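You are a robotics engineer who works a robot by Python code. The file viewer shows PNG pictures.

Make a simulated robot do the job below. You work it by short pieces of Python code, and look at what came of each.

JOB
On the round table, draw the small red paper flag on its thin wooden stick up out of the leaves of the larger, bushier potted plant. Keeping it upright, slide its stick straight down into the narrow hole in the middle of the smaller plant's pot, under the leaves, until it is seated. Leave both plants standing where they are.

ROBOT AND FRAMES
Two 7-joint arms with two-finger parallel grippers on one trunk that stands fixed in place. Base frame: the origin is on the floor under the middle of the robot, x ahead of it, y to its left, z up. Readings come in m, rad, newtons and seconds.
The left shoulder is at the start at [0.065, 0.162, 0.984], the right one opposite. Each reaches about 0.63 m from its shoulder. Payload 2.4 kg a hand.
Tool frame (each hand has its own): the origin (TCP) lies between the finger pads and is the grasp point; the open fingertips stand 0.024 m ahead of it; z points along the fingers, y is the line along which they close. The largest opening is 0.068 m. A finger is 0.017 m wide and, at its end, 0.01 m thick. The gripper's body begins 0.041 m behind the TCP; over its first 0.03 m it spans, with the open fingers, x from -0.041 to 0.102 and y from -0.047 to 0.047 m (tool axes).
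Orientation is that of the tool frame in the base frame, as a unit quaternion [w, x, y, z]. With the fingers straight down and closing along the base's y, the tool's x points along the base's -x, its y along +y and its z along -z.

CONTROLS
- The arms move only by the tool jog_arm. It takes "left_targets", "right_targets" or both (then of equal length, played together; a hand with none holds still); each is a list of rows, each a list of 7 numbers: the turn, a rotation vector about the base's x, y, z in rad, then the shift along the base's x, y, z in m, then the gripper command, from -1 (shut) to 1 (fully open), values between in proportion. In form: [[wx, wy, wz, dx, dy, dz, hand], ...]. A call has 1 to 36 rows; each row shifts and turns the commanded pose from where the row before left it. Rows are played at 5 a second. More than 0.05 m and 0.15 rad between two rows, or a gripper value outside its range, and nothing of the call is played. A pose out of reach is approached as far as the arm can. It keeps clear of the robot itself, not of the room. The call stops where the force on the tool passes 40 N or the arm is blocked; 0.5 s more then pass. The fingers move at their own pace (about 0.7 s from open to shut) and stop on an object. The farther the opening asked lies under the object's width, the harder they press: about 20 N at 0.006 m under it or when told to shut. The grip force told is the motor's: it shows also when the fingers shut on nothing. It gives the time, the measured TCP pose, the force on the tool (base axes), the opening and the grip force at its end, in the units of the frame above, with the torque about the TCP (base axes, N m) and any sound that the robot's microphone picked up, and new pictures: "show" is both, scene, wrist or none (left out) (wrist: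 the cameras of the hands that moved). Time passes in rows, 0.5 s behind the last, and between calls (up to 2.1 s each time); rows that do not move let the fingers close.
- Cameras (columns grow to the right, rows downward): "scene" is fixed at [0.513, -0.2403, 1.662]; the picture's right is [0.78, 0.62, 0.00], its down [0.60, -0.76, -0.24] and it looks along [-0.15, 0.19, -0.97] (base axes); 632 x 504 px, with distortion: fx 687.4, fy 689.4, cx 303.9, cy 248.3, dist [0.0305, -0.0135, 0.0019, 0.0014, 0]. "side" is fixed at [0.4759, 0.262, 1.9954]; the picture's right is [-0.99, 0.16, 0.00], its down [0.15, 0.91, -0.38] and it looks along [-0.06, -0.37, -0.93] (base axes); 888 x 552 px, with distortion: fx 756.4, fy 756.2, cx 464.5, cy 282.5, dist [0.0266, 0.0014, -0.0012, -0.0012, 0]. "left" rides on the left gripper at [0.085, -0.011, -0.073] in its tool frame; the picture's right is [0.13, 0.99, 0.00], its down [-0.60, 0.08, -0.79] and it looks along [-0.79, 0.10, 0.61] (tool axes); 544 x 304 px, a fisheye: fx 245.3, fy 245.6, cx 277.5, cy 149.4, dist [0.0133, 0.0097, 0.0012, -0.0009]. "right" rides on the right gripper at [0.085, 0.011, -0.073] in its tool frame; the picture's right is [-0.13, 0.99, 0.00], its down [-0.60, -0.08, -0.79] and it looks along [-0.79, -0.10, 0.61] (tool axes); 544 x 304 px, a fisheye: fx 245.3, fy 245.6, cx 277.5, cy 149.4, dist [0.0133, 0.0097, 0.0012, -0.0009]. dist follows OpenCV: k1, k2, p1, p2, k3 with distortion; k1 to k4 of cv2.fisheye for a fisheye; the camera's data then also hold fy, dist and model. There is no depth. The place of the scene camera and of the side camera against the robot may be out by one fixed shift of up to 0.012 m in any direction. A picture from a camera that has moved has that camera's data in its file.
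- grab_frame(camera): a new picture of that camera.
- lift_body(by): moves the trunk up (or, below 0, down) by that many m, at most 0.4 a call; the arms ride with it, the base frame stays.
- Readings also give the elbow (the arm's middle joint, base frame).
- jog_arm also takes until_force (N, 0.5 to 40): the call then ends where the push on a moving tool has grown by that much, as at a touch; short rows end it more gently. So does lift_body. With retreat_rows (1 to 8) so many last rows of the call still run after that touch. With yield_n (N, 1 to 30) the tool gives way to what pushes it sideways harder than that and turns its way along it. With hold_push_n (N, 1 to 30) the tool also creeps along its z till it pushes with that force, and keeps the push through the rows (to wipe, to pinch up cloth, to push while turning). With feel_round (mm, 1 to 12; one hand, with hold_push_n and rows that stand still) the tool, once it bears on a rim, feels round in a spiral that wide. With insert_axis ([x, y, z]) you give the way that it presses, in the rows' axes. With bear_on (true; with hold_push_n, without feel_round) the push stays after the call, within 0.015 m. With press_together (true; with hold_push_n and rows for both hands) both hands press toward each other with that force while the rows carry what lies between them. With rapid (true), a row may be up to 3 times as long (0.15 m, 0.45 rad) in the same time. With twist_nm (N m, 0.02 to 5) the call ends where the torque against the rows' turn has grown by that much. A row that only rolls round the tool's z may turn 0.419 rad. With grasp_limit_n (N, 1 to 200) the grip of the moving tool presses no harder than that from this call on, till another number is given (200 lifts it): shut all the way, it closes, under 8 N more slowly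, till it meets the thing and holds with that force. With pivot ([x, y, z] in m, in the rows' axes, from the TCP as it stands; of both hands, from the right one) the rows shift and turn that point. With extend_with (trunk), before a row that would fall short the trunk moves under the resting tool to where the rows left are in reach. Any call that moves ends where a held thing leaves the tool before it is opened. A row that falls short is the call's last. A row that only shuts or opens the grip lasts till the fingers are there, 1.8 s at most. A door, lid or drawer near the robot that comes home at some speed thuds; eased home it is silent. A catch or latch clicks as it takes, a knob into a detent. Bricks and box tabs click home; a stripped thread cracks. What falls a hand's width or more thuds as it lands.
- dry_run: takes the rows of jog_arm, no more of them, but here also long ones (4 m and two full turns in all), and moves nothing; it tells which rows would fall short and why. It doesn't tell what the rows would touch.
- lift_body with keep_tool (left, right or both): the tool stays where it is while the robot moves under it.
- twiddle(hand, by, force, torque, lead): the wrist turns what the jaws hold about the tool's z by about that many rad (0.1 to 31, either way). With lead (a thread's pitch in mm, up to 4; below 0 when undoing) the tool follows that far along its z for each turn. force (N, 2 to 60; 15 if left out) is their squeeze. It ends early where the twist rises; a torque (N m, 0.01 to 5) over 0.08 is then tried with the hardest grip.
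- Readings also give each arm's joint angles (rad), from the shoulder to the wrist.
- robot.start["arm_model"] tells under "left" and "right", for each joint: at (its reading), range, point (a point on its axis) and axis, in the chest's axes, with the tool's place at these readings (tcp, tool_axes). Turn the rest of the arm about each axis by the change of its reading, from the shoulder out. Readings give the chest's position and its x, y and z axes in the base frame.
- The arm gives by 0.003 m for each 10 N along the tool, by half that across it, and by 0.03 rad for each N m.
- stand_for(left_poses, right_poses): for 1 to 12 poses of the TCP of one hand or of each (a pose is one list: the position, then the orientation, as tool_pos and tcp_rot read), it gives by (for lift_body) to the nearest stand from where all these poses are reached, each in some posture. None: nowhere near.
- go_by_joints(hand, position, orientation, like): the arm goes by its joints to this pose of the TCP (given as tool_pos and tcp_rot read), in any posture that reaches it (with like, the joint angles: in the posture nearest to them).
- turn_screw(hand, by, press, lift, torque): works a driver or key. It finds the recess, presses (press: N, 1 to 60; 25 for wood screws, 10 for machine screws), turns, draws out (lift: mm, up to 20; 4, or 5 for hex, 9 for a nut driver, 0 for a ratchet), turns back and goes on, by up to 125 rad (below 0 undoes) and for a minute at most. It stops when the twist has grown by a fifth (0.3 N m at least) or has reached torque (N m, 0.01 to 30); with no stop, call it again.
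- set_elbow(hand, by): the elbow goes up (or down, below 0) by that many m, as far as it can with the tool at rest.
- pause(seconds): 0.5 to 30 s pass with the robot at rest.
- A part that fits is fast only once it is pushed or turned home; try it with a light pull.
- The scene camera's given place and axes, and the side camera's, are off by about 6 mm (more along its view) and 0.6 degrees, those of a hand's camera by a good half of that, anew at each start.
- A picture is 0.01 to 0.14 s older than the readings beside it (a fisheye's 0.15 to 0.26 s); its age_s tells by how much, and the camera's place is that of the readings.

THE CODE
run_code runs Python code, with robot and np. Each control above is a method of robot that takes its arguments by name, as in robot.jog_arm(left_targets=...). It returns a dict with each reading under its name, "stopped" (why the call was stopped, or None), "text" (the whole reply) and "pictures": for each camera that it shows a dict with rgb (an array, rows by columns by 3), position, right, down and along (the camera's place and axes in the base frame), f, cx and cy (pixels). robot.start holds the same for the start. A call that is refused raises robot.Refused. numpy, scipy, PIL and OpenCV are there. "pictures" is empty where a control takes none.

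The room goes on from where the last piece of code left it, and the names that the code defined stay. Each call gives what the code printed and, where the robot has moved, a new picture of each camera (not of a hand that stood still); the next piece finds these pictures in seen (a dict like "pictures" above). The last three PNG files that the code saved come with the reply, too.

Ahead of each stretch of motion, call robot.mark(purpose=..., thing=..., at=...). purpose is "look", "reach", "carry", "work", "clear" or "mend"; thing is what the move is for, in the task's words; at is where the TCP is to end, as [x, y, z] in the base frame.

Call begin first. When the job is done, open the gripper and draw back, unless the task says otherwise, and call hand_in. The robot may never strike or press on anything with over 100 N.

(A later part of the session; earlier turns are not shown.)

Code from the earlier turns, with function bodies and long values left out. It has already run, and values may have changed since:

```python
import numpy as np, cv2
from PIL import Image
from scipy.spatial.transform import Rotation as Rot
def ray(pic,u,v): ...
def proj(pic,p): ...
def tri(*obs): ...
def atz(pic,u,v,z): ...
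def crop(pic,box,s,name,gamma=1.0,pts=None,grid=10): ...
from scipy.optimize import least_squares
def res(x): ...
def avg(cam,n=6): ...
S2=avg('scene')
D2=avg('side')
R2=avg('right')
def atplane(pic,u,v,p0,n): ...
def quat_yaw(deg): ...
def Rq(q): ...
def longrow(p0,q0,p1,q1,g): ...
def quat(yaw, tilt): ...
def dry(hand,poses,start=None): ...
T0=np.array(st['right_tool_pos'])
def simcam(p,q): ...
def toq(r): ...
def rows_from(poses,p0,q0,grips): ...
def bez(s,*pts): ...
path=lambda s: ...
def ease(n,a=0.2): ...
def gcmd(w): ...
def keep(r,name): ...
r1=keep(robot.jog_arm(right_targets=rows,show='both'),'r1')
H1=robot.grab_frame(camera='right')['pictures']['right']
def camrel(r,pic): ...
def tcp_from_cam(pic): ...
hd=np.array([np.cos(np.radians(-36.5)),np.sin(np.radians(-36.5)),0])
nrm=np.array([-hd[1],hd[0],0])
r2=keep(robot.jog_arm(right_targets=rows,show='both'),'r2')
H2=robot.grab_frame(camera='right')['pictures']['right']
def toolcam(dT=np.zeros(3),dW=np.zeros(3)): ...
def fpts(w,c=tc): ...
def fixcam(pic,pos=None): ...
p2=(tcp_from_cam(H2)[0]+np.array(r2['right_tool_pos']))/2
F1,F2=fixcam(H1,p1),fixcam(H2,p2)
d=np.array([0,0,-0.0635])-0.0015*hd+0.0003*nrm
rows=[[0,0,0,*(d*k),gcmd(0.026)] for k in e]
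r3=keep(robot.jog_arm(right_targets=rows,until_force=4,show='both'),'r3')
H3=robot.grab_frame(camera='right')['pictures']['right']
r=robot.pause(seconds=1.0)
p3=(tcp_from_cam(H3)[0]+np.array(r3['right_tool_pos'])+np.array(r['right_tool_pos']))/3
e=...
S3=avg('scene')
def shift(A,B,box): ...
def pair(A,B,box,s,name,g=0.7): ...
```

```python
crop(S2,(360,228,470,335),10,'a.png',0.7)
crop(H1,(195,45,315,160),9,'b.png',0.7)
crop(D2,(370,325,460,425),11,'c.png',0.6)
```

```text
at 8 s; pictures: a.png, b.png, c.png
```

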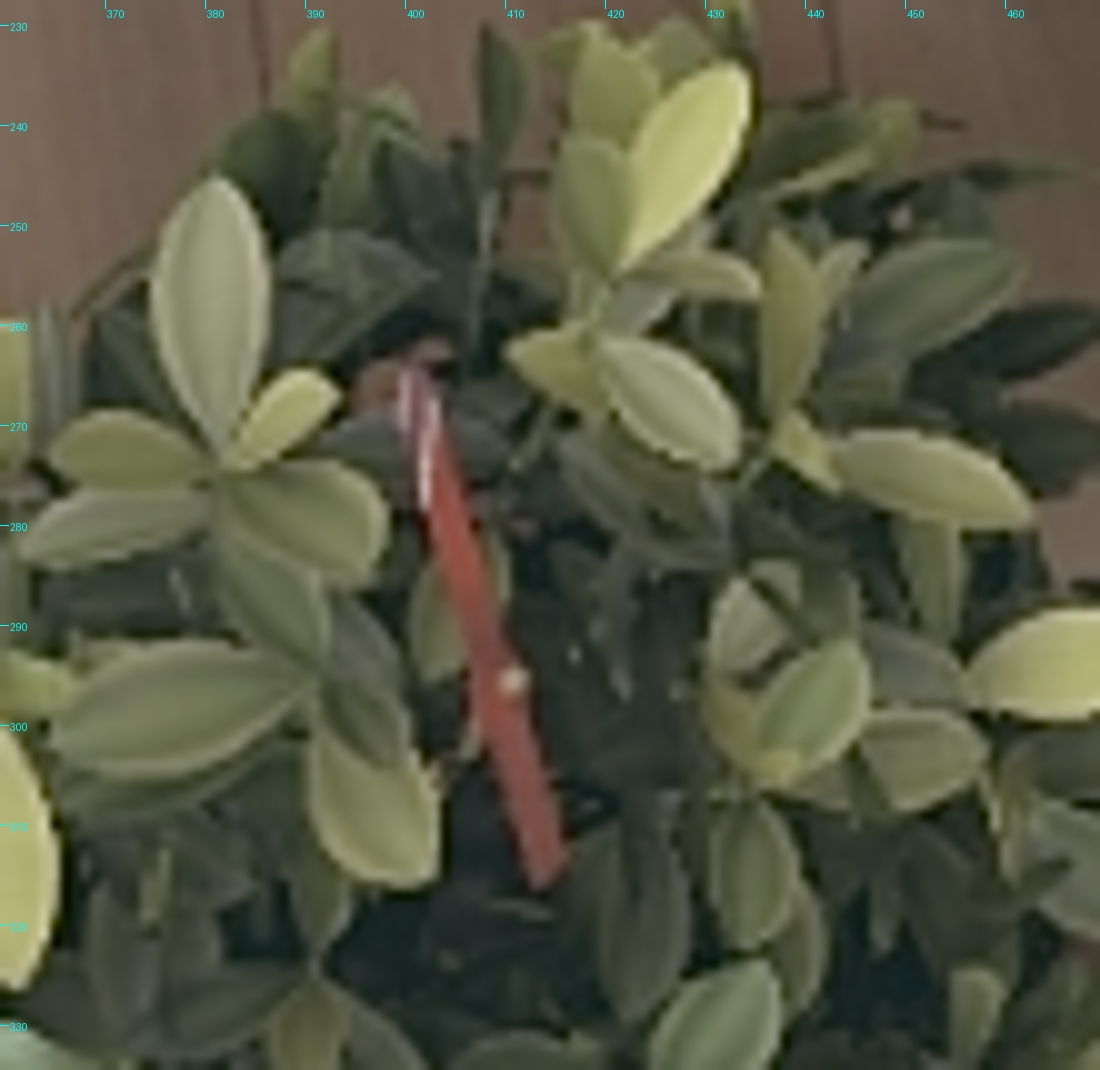

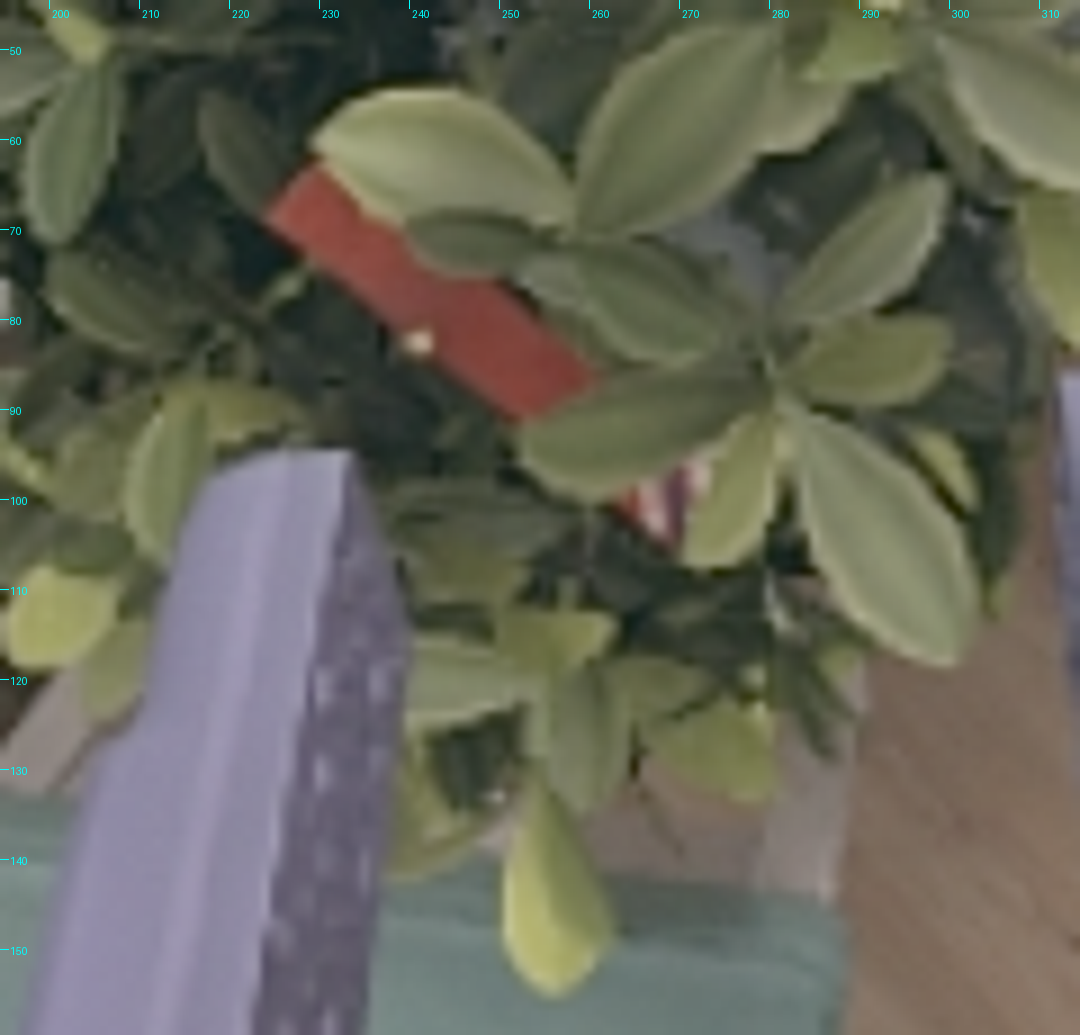

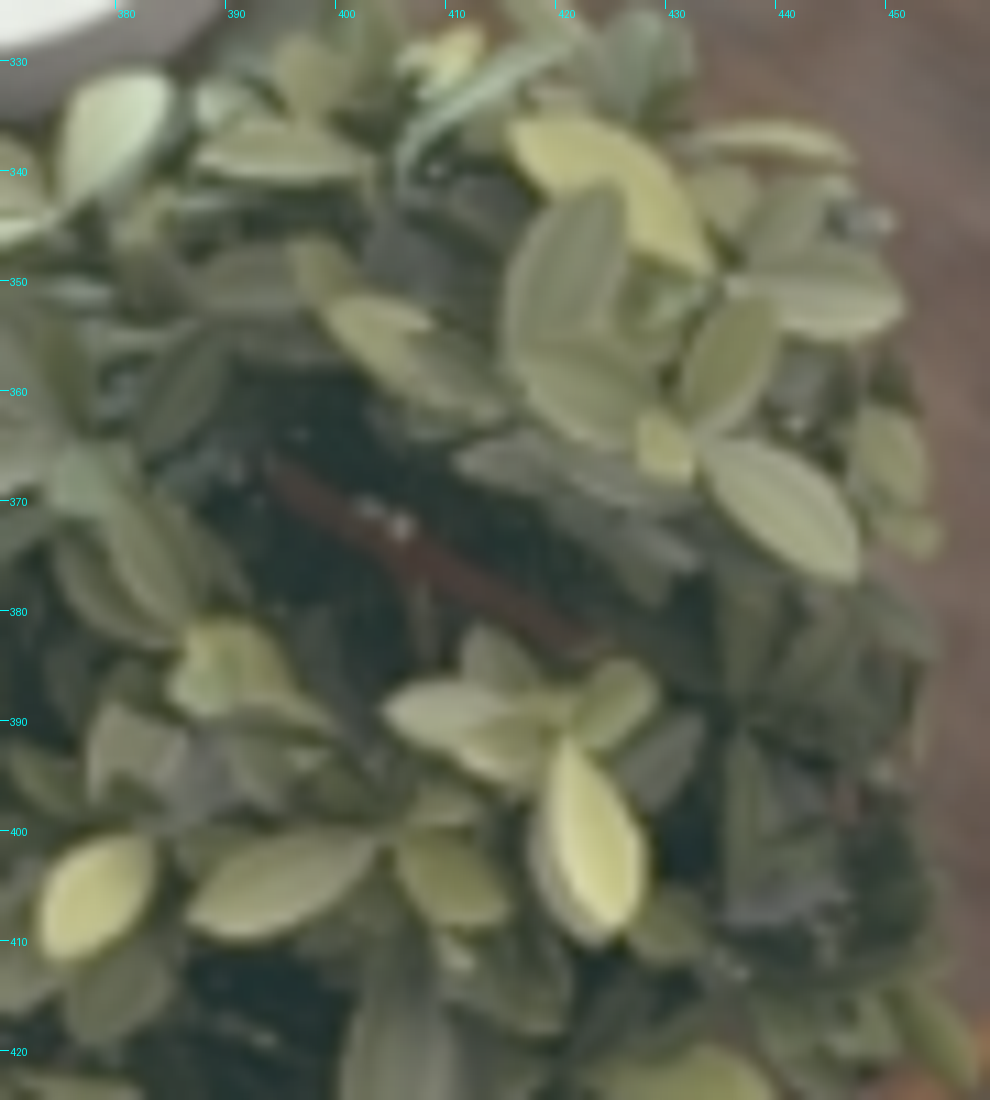

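```python
views={'S':S2,'D':D2,'H0':R2,'H1':H1,'H2':H2,'H3':H3}
tcpread={'H0':[T0],'H1':[r1['right_tool_pos']],'H2':[r2['right_tool_pos']],'H3':[r3['right_tool_pos']]}
OBS={
'top':dict(S=(410.7,295.5),D=(406,372.3),H1=(241.2,82.3),H2=(277.7,91.5)),
'far':dict(S=(416,313.5),D=(394,366),H1=(224.3,68.5)),
'Rtip':dict(S=(400.5,315.5),H1=(229.5,60),H2=(308,61.5)),
'Rbase':dict(S=(391,296),H1=(258,70)),
'dtip':dict(S=(397,283.5),H1=(252.5,94)),
'etip':dict(S=(393,266.5),H1=(271,107)),
'ftip':dict(S=(381,245),H1=(300,118),D=(447,377)),
'j2':dict(S=(381,275),H1=(280,87),D=(432,365)),
'ytip':dict(S=(361,326.5),H1=(270.5,18),D=(416,336),H2=(364,53.5)),
'ybase':dict(S=(358,298),H1=(294,45),D=(434,349)),
'y2tip':dict(S=(434,234.5),H1=(256,155),D=(424,409)),
'gtip':dict(S=(410,262.5),H1=(263,114),D=(428,386)),
'htip':dict(S=(433,273.5),D=(404.5,389)),
'itip':dict(S=(364,301),H1=(280,48),D=(424,341)),
'ktip':dict(S=(364.5,272.5),H1=(300,82),D=(438,351.5)),
'ltip':dict(S=(445.5,292),H1=(212,106),H2=(219.5,95)),
'darktip':dict(S=(398.5,304),H1=(239.5,71)),
'button':dict(S=(371.5,454.5),D=(352.5,314),H0=(294,122.5)),
'redbud':dict(S=(154.5,367),H0=(218.5,24)),
'smallA':dict(S=(239,337),D=(469.5,268.5),H2=(508,83.5)),
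'smallB':dict(S=(183,383.5),D=(469.5,220),H2=(537.5,49.5)),
}
FING=[(0.068,-1,0.0085,(208.7,98.3)),(0.068,-1,-0.0085,(217,120)),(0.068,1,0.0085,(339,84)),(0.04,-1,0.0085,(233.3,94.5)),(0.04,-1,-0.0085,(240.3,117)),(0.04,1,0.0085,(312.3,86.2)),(0.028,-1,0.0085,(244.8,93)),(0.028,1,0.0085,(300.3,87))]
def build(x,names):
    cams={}
    for i,k in enumerate(('S','D')):
        c=dict(views[k]); M=Rot.from_rotvec(x[6*i+3:6*i+6]).as_matrix()
        c['position']=c['position']+x[6*i:6*i+3]
        for a in ('right','down','along'): c[a]=M@c[a]
        cams[k]=c
    t=toolcam(x[12:15],x[15:18]); cams['tool']=t
    for j,k in enumerate(names):
        p,R=tcp_from_cam(views[k]); n=len(tcpread[k]); p=(p+np.mean(tcpread[k],0))/2+x[18+6*j:21+6*j]
        R=Rot.from_rotvec(x[21+6*j:24+6*j]).as_matrix()@R
        c=dict(views[k]); c['position']=p+R@t['position']
        for a in ('right','down','along'): c[a]=R@t[a]
        c['tcp']=p;c['R']=R; cams[k]=c
    return cams
def BA(extra=None,x_extra=(),verbose=True):
    names=[k for k in views if k[0]=='H']; nc=18+6*len(names); keys=list(OBS)
    c0=build(np.zeros(nc),names)
    X0=np.array([tri(*[(c0[v],*uv) for v,uv in OBS[k].items()])[0] for k in keys])
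    sig=np.r_[[0.007]*3,[0.008]*3,[0.007]*3,[0.008]*3,[0.002]*3,[0.005]*3,np.tile([0.0006]*3+[0.0012]*3,len(names))]
    ne=len(x_extra)
    def f(x):
        cams=build(x[:nc],names); X=x[nc+ne:].reshape(-1,3); r=[x[:nc]/sig]
        for k,p in zip(keys,X):
            for v,uv in OBS[k].items(): r.append((proj(cams[v],p)-uv)/0.6)
        for w,s_,xx,uv in FING: r.append((proj(cams['tool'],[xx,s_*w/2,0.024])-uv)/1.0)
        if extra: r.append(extra(cams,x[nc:nc+ne]))
        return np.concatenate(r)
    s=least_squares(f,np.r_[np.zeros(nc),x_extra,X0.ravel()],loss='soft_l1',f_scale=1.5,x_scale=0.001)
    cams=build(s.x[:nc],names); X=dict(zip(keys,s.x[nc+ne:].reshape(-1,3)))
    cov=np.linalg.pinv(s.jac.T@s.jac)
    if verbose: print('cams',s.x[:18].reshape(-1,3))
    return cams,X,s.x[nc:nc+ne],np.sqrt(np.diag(cov))[nc:nc+ne]
cams,X,_,_=BA()
for k,p in X.items():
    q=p-X['top']; print(k,p,'along %.3f lat %.3f'%(q@hd,q@nrm),{v:(proj(cams[v],p)-uv).round(1).tolist() for v,uv in OBS[k].items()})
q=cams['H3']['tcp']-X['top']; print('tcp',cams['H3']['tcp'],q@hd,q@nrm,q[2])
```

```text
cams [[ 0.0007  0.0044 -0.009 ]
 [-0.0015  0.0009  0.0103]
 [-0.0015 -0.0028  0.0007]
 [ 0.0034 -0.008  -0.0025]
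 [ 0.      0.0013  0.0001]
 [-0.0036 -0.0018  0.0009]]
top [ 0.5216 -0.054   0.8752] along 0.000 lat 0.000 {'S': [-0.0, -0.0], 'D': [-0.1, 0.3], 'H1': [-0.1, 0.3], 'H2': [0.3, -0.2]}
far [ 0.5385 -0.0671  0.875 ] along 0.021 lat -0.000 {'S': [-0.4, 0.2], 'D': [-0.2, 0.2], 'H1': [-0.1, 0.2]}
Rtip [ 0.5269 -0.0831  0.8933] along 0.022 lat -0.020 {'S': [0.7, 0.3], 'H1': [-0.0, -0.9], 'H2': [-0.0, 0.6]}
Rbase [ 0.5047 -0.0694  0.8777] along -0.004 lat -0.022 {'S': [-0.0, 0.1], 'H1': [0.1, 0.1]}
dtip [ 0.5016 -0.0617  0.9139] along -0.012 lat -0.018 {'S': [-0.0, -0.2], 'H1': [-0.1, -0.1]}
etip [ 0.4867 -0.0479  0.907 ] along -0.032 lat -0.016 {'S': [0.0, 0.1], 'H1': [0.0, 0.0]}
ftip [ 0.4609 -0.0326  0.8925] along -0.062 lat -0.019 {'S': [0.5, 0.0], 'H1': [0.2, -0.1], 'D': [0.1, -0.2]}
j2 [ 0.4818 -0.0576  0.8837] along -0.030 lat -0.026 {'S': [0.9, -0.3], 'H1': [0.9, -0.2], 'D': [-0.9, -0.3]}
ytip [ 0.4988 -0.1154  0.8579] along 0.018 lat -0.063 {'S': [-0.3, -0.0], 'H1': [-0.0, 0.3], 'D': [-0.0, -0.2], 'H2': [-0.1, -0.2]}
ybase [ 0.4752 -0.0905  0.8536] along -0.016 lat -0.057 {'S': [-0.4, -0.2], 'H1': [0.0, 0.0], 'D': [-0.8, 0.2]}
y2tip [0.5004 0.012  0.901 ] along -0.056 lat 0.040 {'S': [0.3, 0.4], 'H1': [-0.1, 0.1], 'D': [0.9, -0.0]}
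gtip [ 0.4973 -0.0263  0.8834] along -0.036 lat 0.008 {'S': [-0.7, -0.1], 'H1': [0.1, 0.1], 'D': [-4.0, 0.2]}
htip [ 0.5259 -0.0235  0.897 ] along -0.015 lat 0.027 {'S': [0.1, 0.1], 'D': [0.1, -0.0]}
itip [ 0.4849 -0.0949  0.8879] along -0.005 lat -0.055 {'S': [0.2, 0.1], 'H1': [-0.3, -0.1], 'D': [1.4, -0.1]}
ktip [ 0.4656 -0.0712  0.9002] along -0.035 lat -0.047 {'S': [0.0, -0.5], 'H1': [-0.8, -0.3], 'D': [2.0, -0.2]}
ltip [ 0.5484 -0.0299  0.8887] along 0.007 lat 0.035 {'S': [-1.0, -0.2], 'H1': [0.1, 2.1], 'H2': [-0.1, -0.8]}
darktip [ 0.5164 -0.0753  0.8994] along 0.008 lat -0.020 {'S': [0.1, -0.5], 'H1': [-0.1, -0.3]}
button [ 0.6075 -0.2169  0.7282] along 0.166 lat -0.080 {'S': [-0.4, 0.1], 'D': [-0.2, 0.1], 'H0': [0.6, 0.0]}
redbud [ 0.3291 -0.3054  0.7849] along -0.005 lat -0.317 {'S': [0.4, -0.2], 'H0': [-0.6, -0.1]}
smallA [ 0.3988 -0.2142  0.8665] along -0.003 lat -0.202 {'S': [-0.2, 0.5], 'D': [-1.3, -1.4], 'H2': [-0.8, 1.3]}
smallB [ 0.3792 -0.2952  0.8379] along 0.029 lat -0.279 {'S': [0.1, 0.6], 'D': [2.3, 8.7], 'H2': [0.5, -0.2]}
tcp [ 0.517  -0.0518  0.928 ] -0.005006435397264751 -0.0009349999337363348 0.05278551192623282
at 8 s; pictures: none, as the robot has not moved
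```

```python
t=cams['tool']
def onx(u,v,x=0.0085):
    o,d=ray(t,u,v); return o+d*(x-o[0])/d[0]
for uv in [(299.3,87),(306,86.5),(317,87.5),(320.5,95),(324.5,115.5),(328.5,118),(334,145),(339,171),(316,174),(343,173),(345,188),(246,93),(228,97),(223,123),(219,126),(210,178),(202,180),(200,196)]:
    print(uv,onx(*uv))
crop(H3,(160,75,400,240),5,'a.png',0.6)
crop(avg('side'),(380,290,480,400),10,'b.png',0.6)
crop(D2,(505,130,650,255),8,'c.png',0.6)
```

```text
(299.3, 87) [0.0085 0.0137 0.024 ]
(306, 86.5) [0.0085 0.017  0.024 ]
(317, 87.5) [0.0085 0.0224 0.0224]
(320.5, 95) [0.0085 0.0233 0.0165]
(324.5, 115.5) [0.0085 0.0233 0.0026]
(328.5, 118) [0.0085 0.0248 0.0009]
(334, 145) [ 0.0085  0.025  -0.014 ]
(339, 171) [ 0.0085  0.0251 -0.0261]
(316, 174) [ 0.0085  0.0166 -0.0265]
(343, 173) [ 0.0085  0.0264 -0.0271]
(345, 188) [ 0.0085  0.0262 -0.0333]
(246, 93) [ 0.0085 -0.0133  0.0239]
(228, 97) [ 0.0085 -0.0227  0.0225]
(223, 123) [ 0.0085 -0.0226  0.0041]
(219, 126) [ 0.0085 -0.0243  0.0025]
(210, 178) [ 0.0085 -0.0241 -0.025 ]
(202, 180) [ 0.0085 -0.0274 -0.0258]
(200, 196) [ 0.0085 -0.0271 -0.0328]
at 8 s; pictures: a.png, b.png, c.png
```

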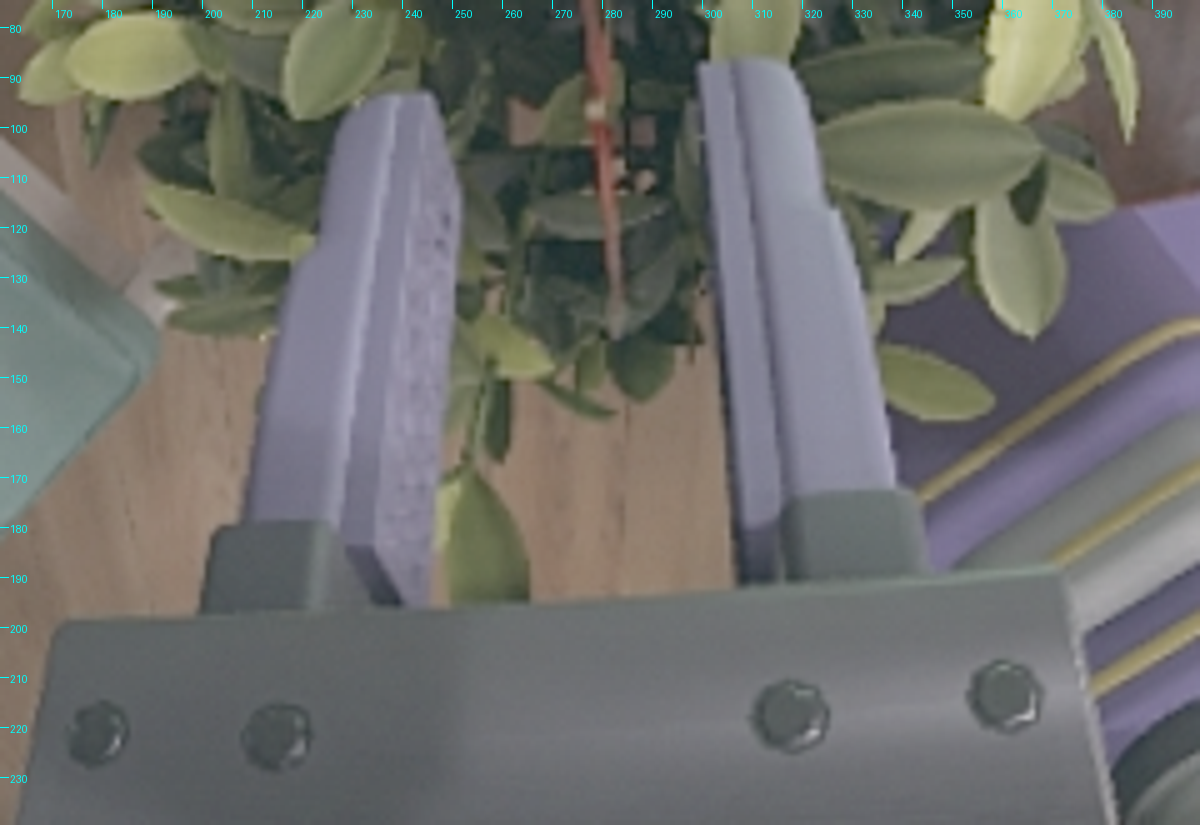

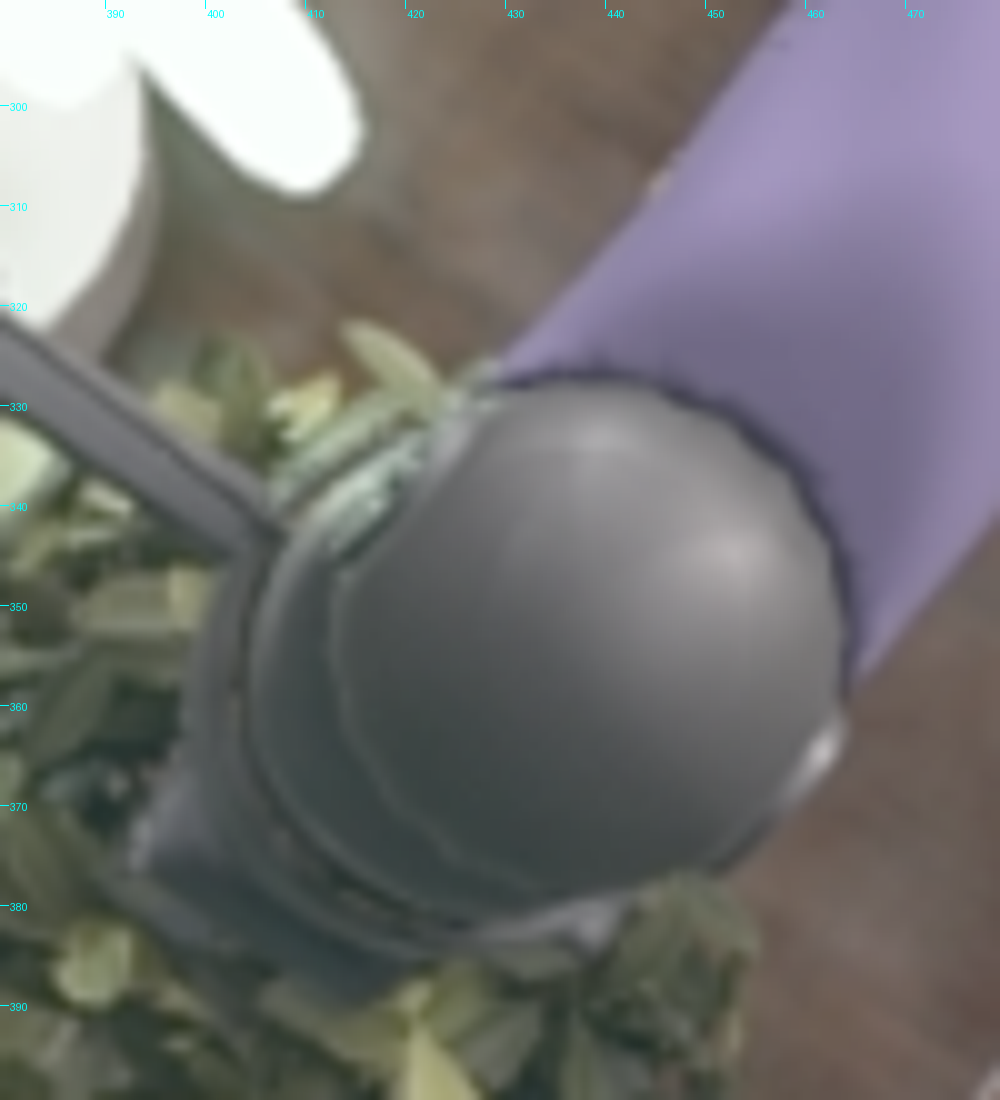

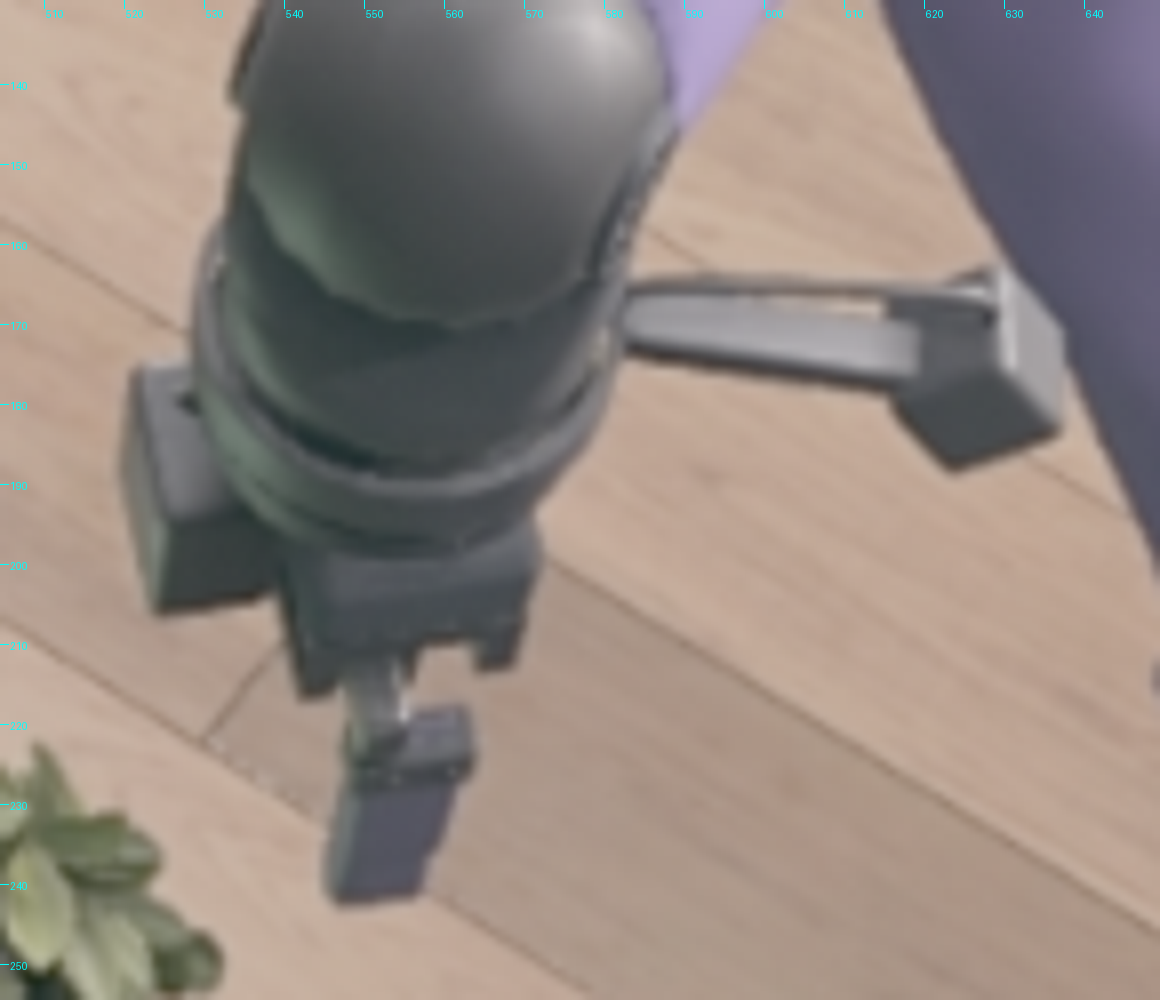

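```python
d=np.array([0,0,0.003])+0.001*hd+0.0029*nrm
robot.mark(purpose='mend',thing='red paper flag',at=[float(x) for x in cams['H3']['tcp']+d])
rows=[[0,0,0,0,0,0.003,gcmd(0.022)],[0,0,0,d[0]/2,d[1]/2,0,gcmd(0.010)],[0,0,0,d[0]/2,d[1]/2,0,gcmd(0.010)]]
r4=keep(robot.jog_arm(right_targets=rows,show='wrist'),'r4')
H4=robot.grab_frame(camera='right')['pictures']['right']
print(tcp_from_cam(H4)[0])
crop(H4,(230,30,330,170),7,'a.png',0.7)
S4=avg('scene',3)
for box in [(330,290,380,340),(375,345,430,390),(455,280,492,310)]: print(shift(S2,S4,box))
```

```text
time_s: 9.0
left_tool_pos: [0.3167, 0.2935, 0.9472]
left_tcp_rot: [-0.001, 0.0, 1.0, -0.001]
left_force: [-0.3, 0.1, 0.4]
left_moment: [-0.05, 0.0, -0.01]
left_grip_width: 0.0679
left_grip_force: 0.1
left_joint angles: [0.084, 2.084, 0.291, 1.922, 2.107, -1.545, 0.449]
left_elbow: [0.0976, 0.3635, 1.1091]
right_tool_pos: [0.5204, -0.0501, 0.9307]
right_tcp_rot: [0.056, 0.935, -0.307, 0.171]
right_force: [-0.1, -0.2, -0.4]
right_moment: [0.01, 0.01, -0.01]
right_grip_width: 0.0103
right_grip_force: 0.1
right_joint angles: [2.119, 0.058, -1.841, 0.855, 1.644, -1.56, -1.754]
right_elbow: [0.2948, -0.1543, 1.0643]
right joints allow a turn about the tool's z of: [4.712, -1.222]
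trunk travel left (down, up): [-0.202, 0.647]
chest position: [0.0502, 0.0023, 0.9891]
chest axes: [[0.9821, -0.0003, -0.1884], [0.0, 1.0, -0.0018], [0.1884, 0.0018, 0.9821]]
[ 0.5211 -0.05    0.9312]
(array([-0.12, -0.29], dtype=float32), 0.97)
(array([-0.33, -0.04], dtype=float32), 0.969)
(array([-0.02,  0.19], dtype=float32), 0.976)
at 9 s; pictures: scene, right, side, a.png
```

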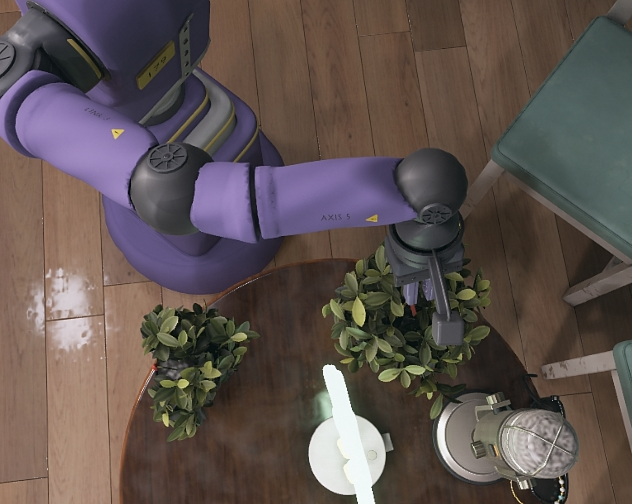

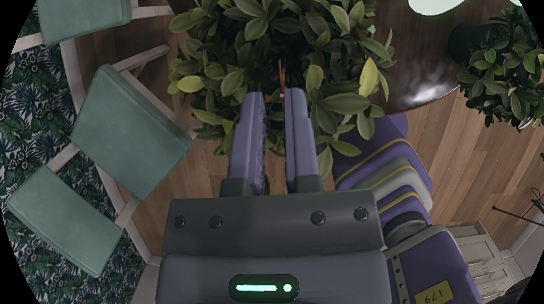

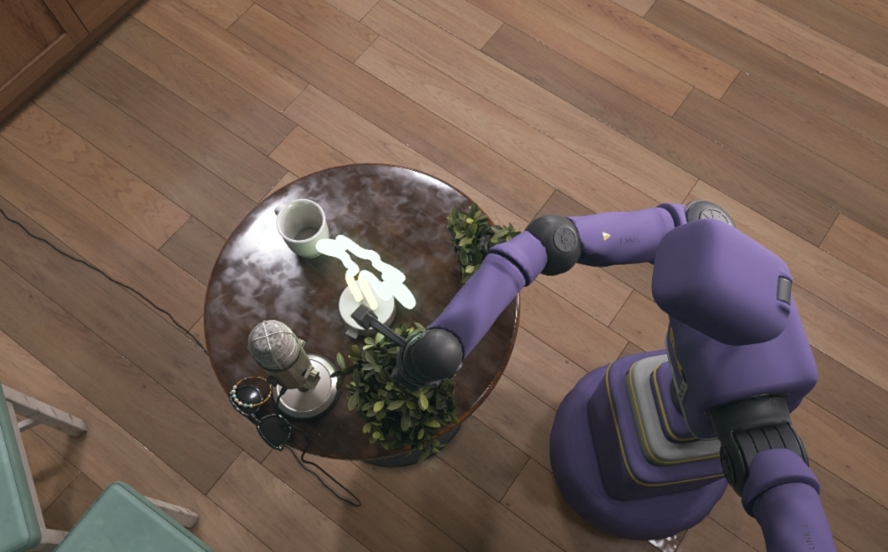

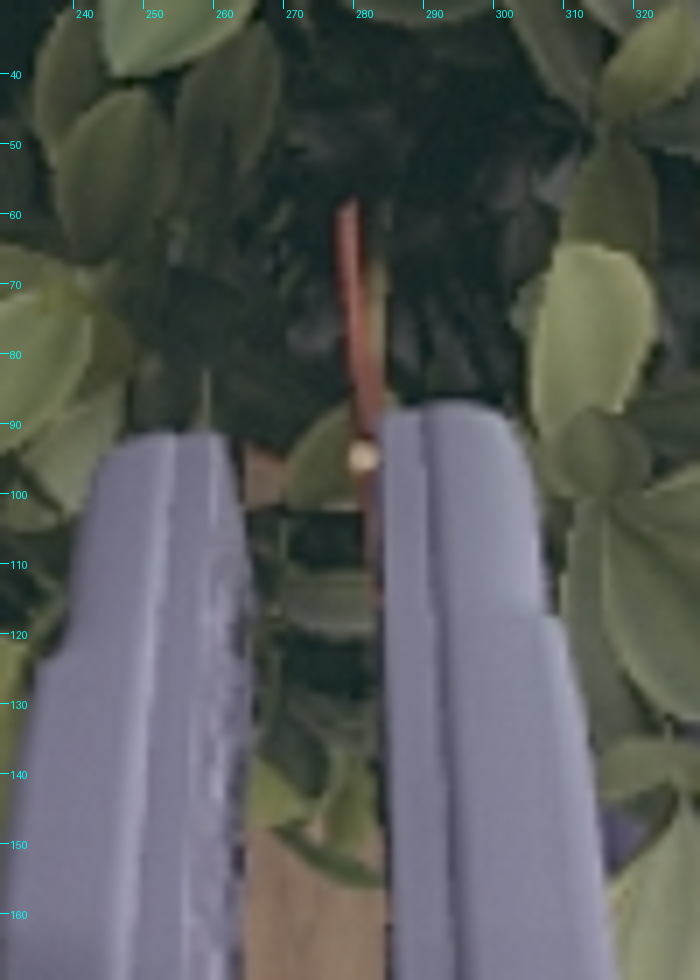

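```python
def handcam(pic,r):
    p,R=tcp_from_cam(pic); p=(p+np.array(r['right_tool_pos']))/2; t=cams['tool']
    c=dict(pic); c['position']=p+R@t['position']
    for a in ('right','down','along'): c[a]=R@t[a]
    c['tcp']=p;c['R']=R; return c
C4=handcam(H4,r4); print(C4['tcp'])
for name,uv,z in [('top',(281.5,94.7),0.8752),('far top',(279,66),0.875),('far bottom',(279.3,58.5),0.855),('leafR inner',(305.3,80),0.885),('dark inner',(308,94),0.899),('c inner',(310,115),0.895),('d',(316,143),0.913)]:
    q=atz(C4,*uv,z)-C4['tcp']; print(name,'along %.4f lat %.4f dz %.4f'%(q@hd,q@nrm,q[2]),C4['R'].T@q)
for uv in [(284,88.3),(261.5,91.5),(306.5,116),(310,118),(317,165)]: print(onx(*uv))
```

```text
[ 0.5208 -0.0501  0.931 ]
top along 0.0009 lat -0.0020 dz -0.0558 [-0.019   0.002   0.0525]
far top along 0.0203 lat -0.0026 dz -0.0560 [-0.0009  0.0027  0.0595]
far bottom along 0.0214 lat -0.0023 dz -0.0760 [-0.0069  0.0023  0.0786]
leafR inner along 0.0122 lat -0.0180 dz -0.0460 [-0.0049  0.018   0.0473]
dark inner along 0.0080 lat -0.0183 dz -0.0320 [-0.0039  0.0183  0.0327]
c inner along -0.0067 lat -0.0188 dz -0.0360 [-0.0191  0.0188  0.0312]
d along -0.0157 lat -0.0202 dz -0.0180 [-0.0211  0.0202  0.0112]
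[0.0085 0.006  0.0242]
[ 0.0085 -0.0053  0.0236]
[0.0085 0.0154 0.0032]
[0.0085 0.0169 0.0018]
[ 0.0085  0.0173 -0.0226]
at 9 s; pictures: none, as the robot has not moved
```

```python
lat=-0.0025*hd+0.0006*nrm
e=np.diff(np.r_[0,ease(8,0.25)])
rows=[[0,0,0,*(np.array([0,0,-0.052])*k+(lat/3 if i<3 else 0)),gcmd(0.010)] for i,k in enumerate(e)]
robot.mark(purpose='reach',thing='red paper flag',at=[float(x) for x in C4['tcp']+lat+[0,0,-0.052]])
r5=keep(robot.jog_arm(right_targets=rows,until_force=3,show='wrist'),'r5')
H5=robot.grab_frame(camera='right')['pictures']['right']
C5=handcam(H5,r5); print(C5['tcp'])
crop(H5,(220,40,340,210),6,'a.png',0.7)
crop(H5,(420,0,544,170),6,'b.png',0.6)
S5=avg('scene',3)
for box in [(330,290,380,340),(375,345,430,390),(455,280,492,310)]: print(shift(S4,S5,box))
```

```text
time_s: 10.9
left_tool_pos: [0.3167, 0.2934, 0.9472]
left_tcp_rot: [-0.001, 0.0, 1.0, -0.001]
left_force: [-0.3, -0.4, -0.3]
left_moment: [-0.01, 0.04, 0.01]
left_grip_width: 0.0679
left_grip_force: 0.1
left_joint angles: [0.084, 2.086, 0.293, 1.922, 2.107, -1.545, 0.449]
left_elbow: [0.0976, 0.3635, 1.1091]
right_tool_pos: [0.5185, -0.0485, 0.9091]
right_tcp_rot: [0.058, 0.934, -0.308, 0.171]
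right_force: [-0.5, 0.2, 0.9]
right_moment: [-0.02, 0.0, 0.0]
right_grip_width: 0.0103
right_grip_force: 0.1
right_joint angles: [2.079, 0.084, -1.847, 0.932, 1.611, -1.524, -1.695]
right_elbow: [0.2972, -0.1576, 1.0579]
right joints allow a turn about the tool's z of: [4.712, -1.222]
trunk travel left (down, up): [-0.202, 0.647]
chest position: [0.0501, 0.0022, 0.9891]
chest axes: [[0.9821, -0.0003, -0.1884], [0.0, 1.0, -0.0018], [0.1884, 0.0017, 0.9821]]
stopped in row 5 (right hand): the force on the tool changed by as much as was asked; the commanded pose now lies on the row's line, as far along as the tool got
[ 0.5186 -0.0482  0.9092]
(array([-0.03, -0.01], dtype=float32), 0.998)
(array([0.  , 0.01], dtype=float32), 1.0)
(array([ 0.06, -0.02], dtype=float32), 0.987)
at 11 s; pictures: scene, right, side, a.png, b.png
```

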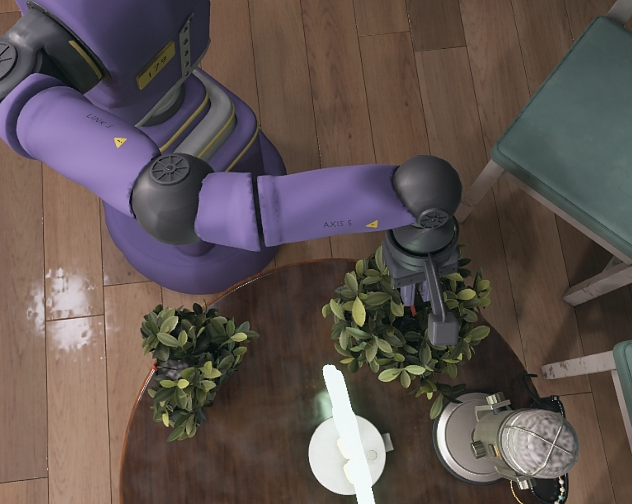

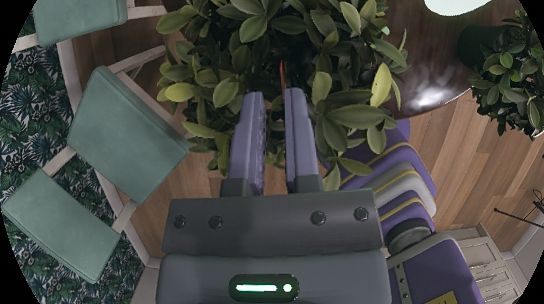

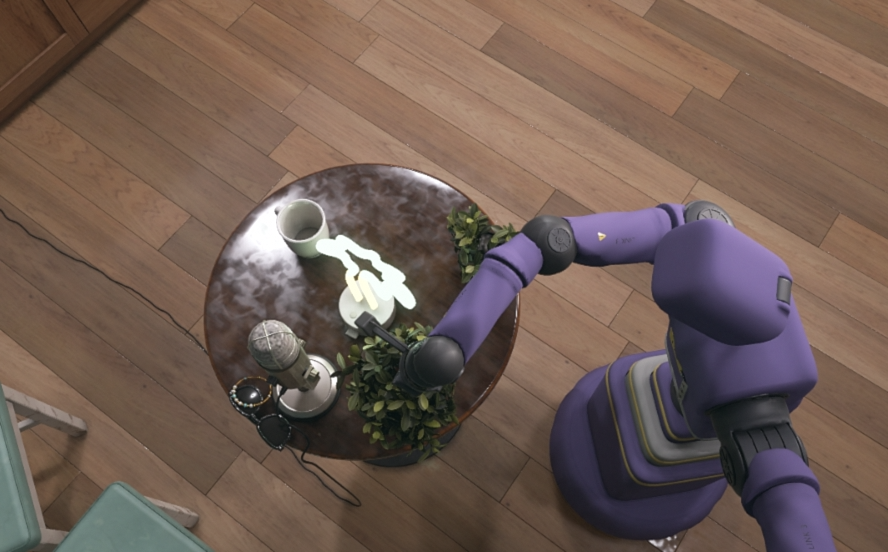

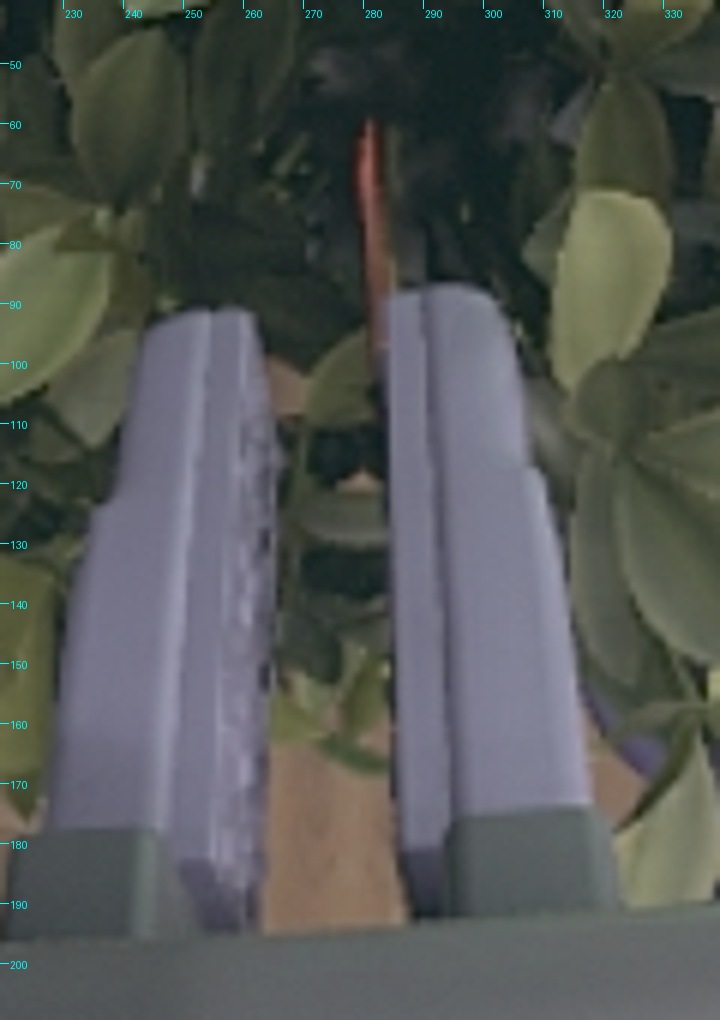

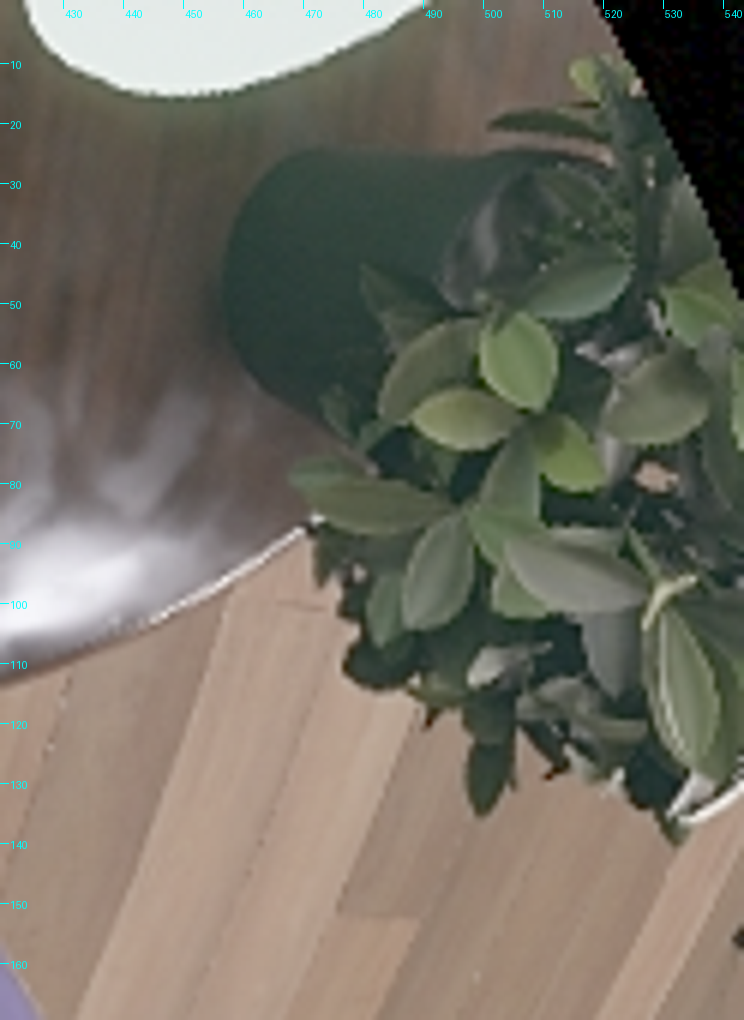

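```python
def multi(items,name,s,g=0.55):
    ims=[]
    for p,box,*pts in items:
        crop(p,box,s,'/tmp/t.png',g,pts=pts[0] if pts else None); ims.append(np.array(Image.open('/tmp/t.png')))
    h=max(i.shape[0] for i in ims); ims=[np.pad(i,((0,h-i.shape[0]),(0,6),(0,0))) for i in ims]
    Image.fromarray(np.hstack(ims)).save(name)
H5a=avg('right',5)
multi([(H2,(265,60,320,150)),(H3,(265,60,320,150)),(H5a,(265,60,330,150))],'a.png',9)
multi([(S2,(385,275,435,320)),(H1,(228,55,278,100))],'b.png',15)
multi([(H3,(215,60,275,160)),(H4,(215,60,275,160)),(H5a,(205,60,275,160))],'c.png',8)
for name,uv,z in [('far top',(280.5,69),0.875),('far bottom',(281,59.5),0.855),('leafR inner',(311.5,88),0.885),('dark inner',(314,106),0.899)]:
    q=atz(C5,*uv,z)-C5['tcp']; print(name,'along %.4f lat %.4f dz %.4f'%(q@hd,q@nrm,q[2]),C5['R'].T@q)
```

```text
far top along 0.0233 lat -0.0046 dz -0.0342 [0.0096 0.0046 0.0402]
far bottom along 0.0247 lat -0.0045 dz -0.0542 [0.0039 0.0045 0.0594]
leafR inner along 0.0139 lat -0.0200 dz -0.0242 [0.0044 0.02   0.0275]
dark inner along 0.0094 lat -0.0197 dz -0.0102 [0.0051 0.0197 0.0128]
at 11 s; pictures: b.png, t.png, c.png
```

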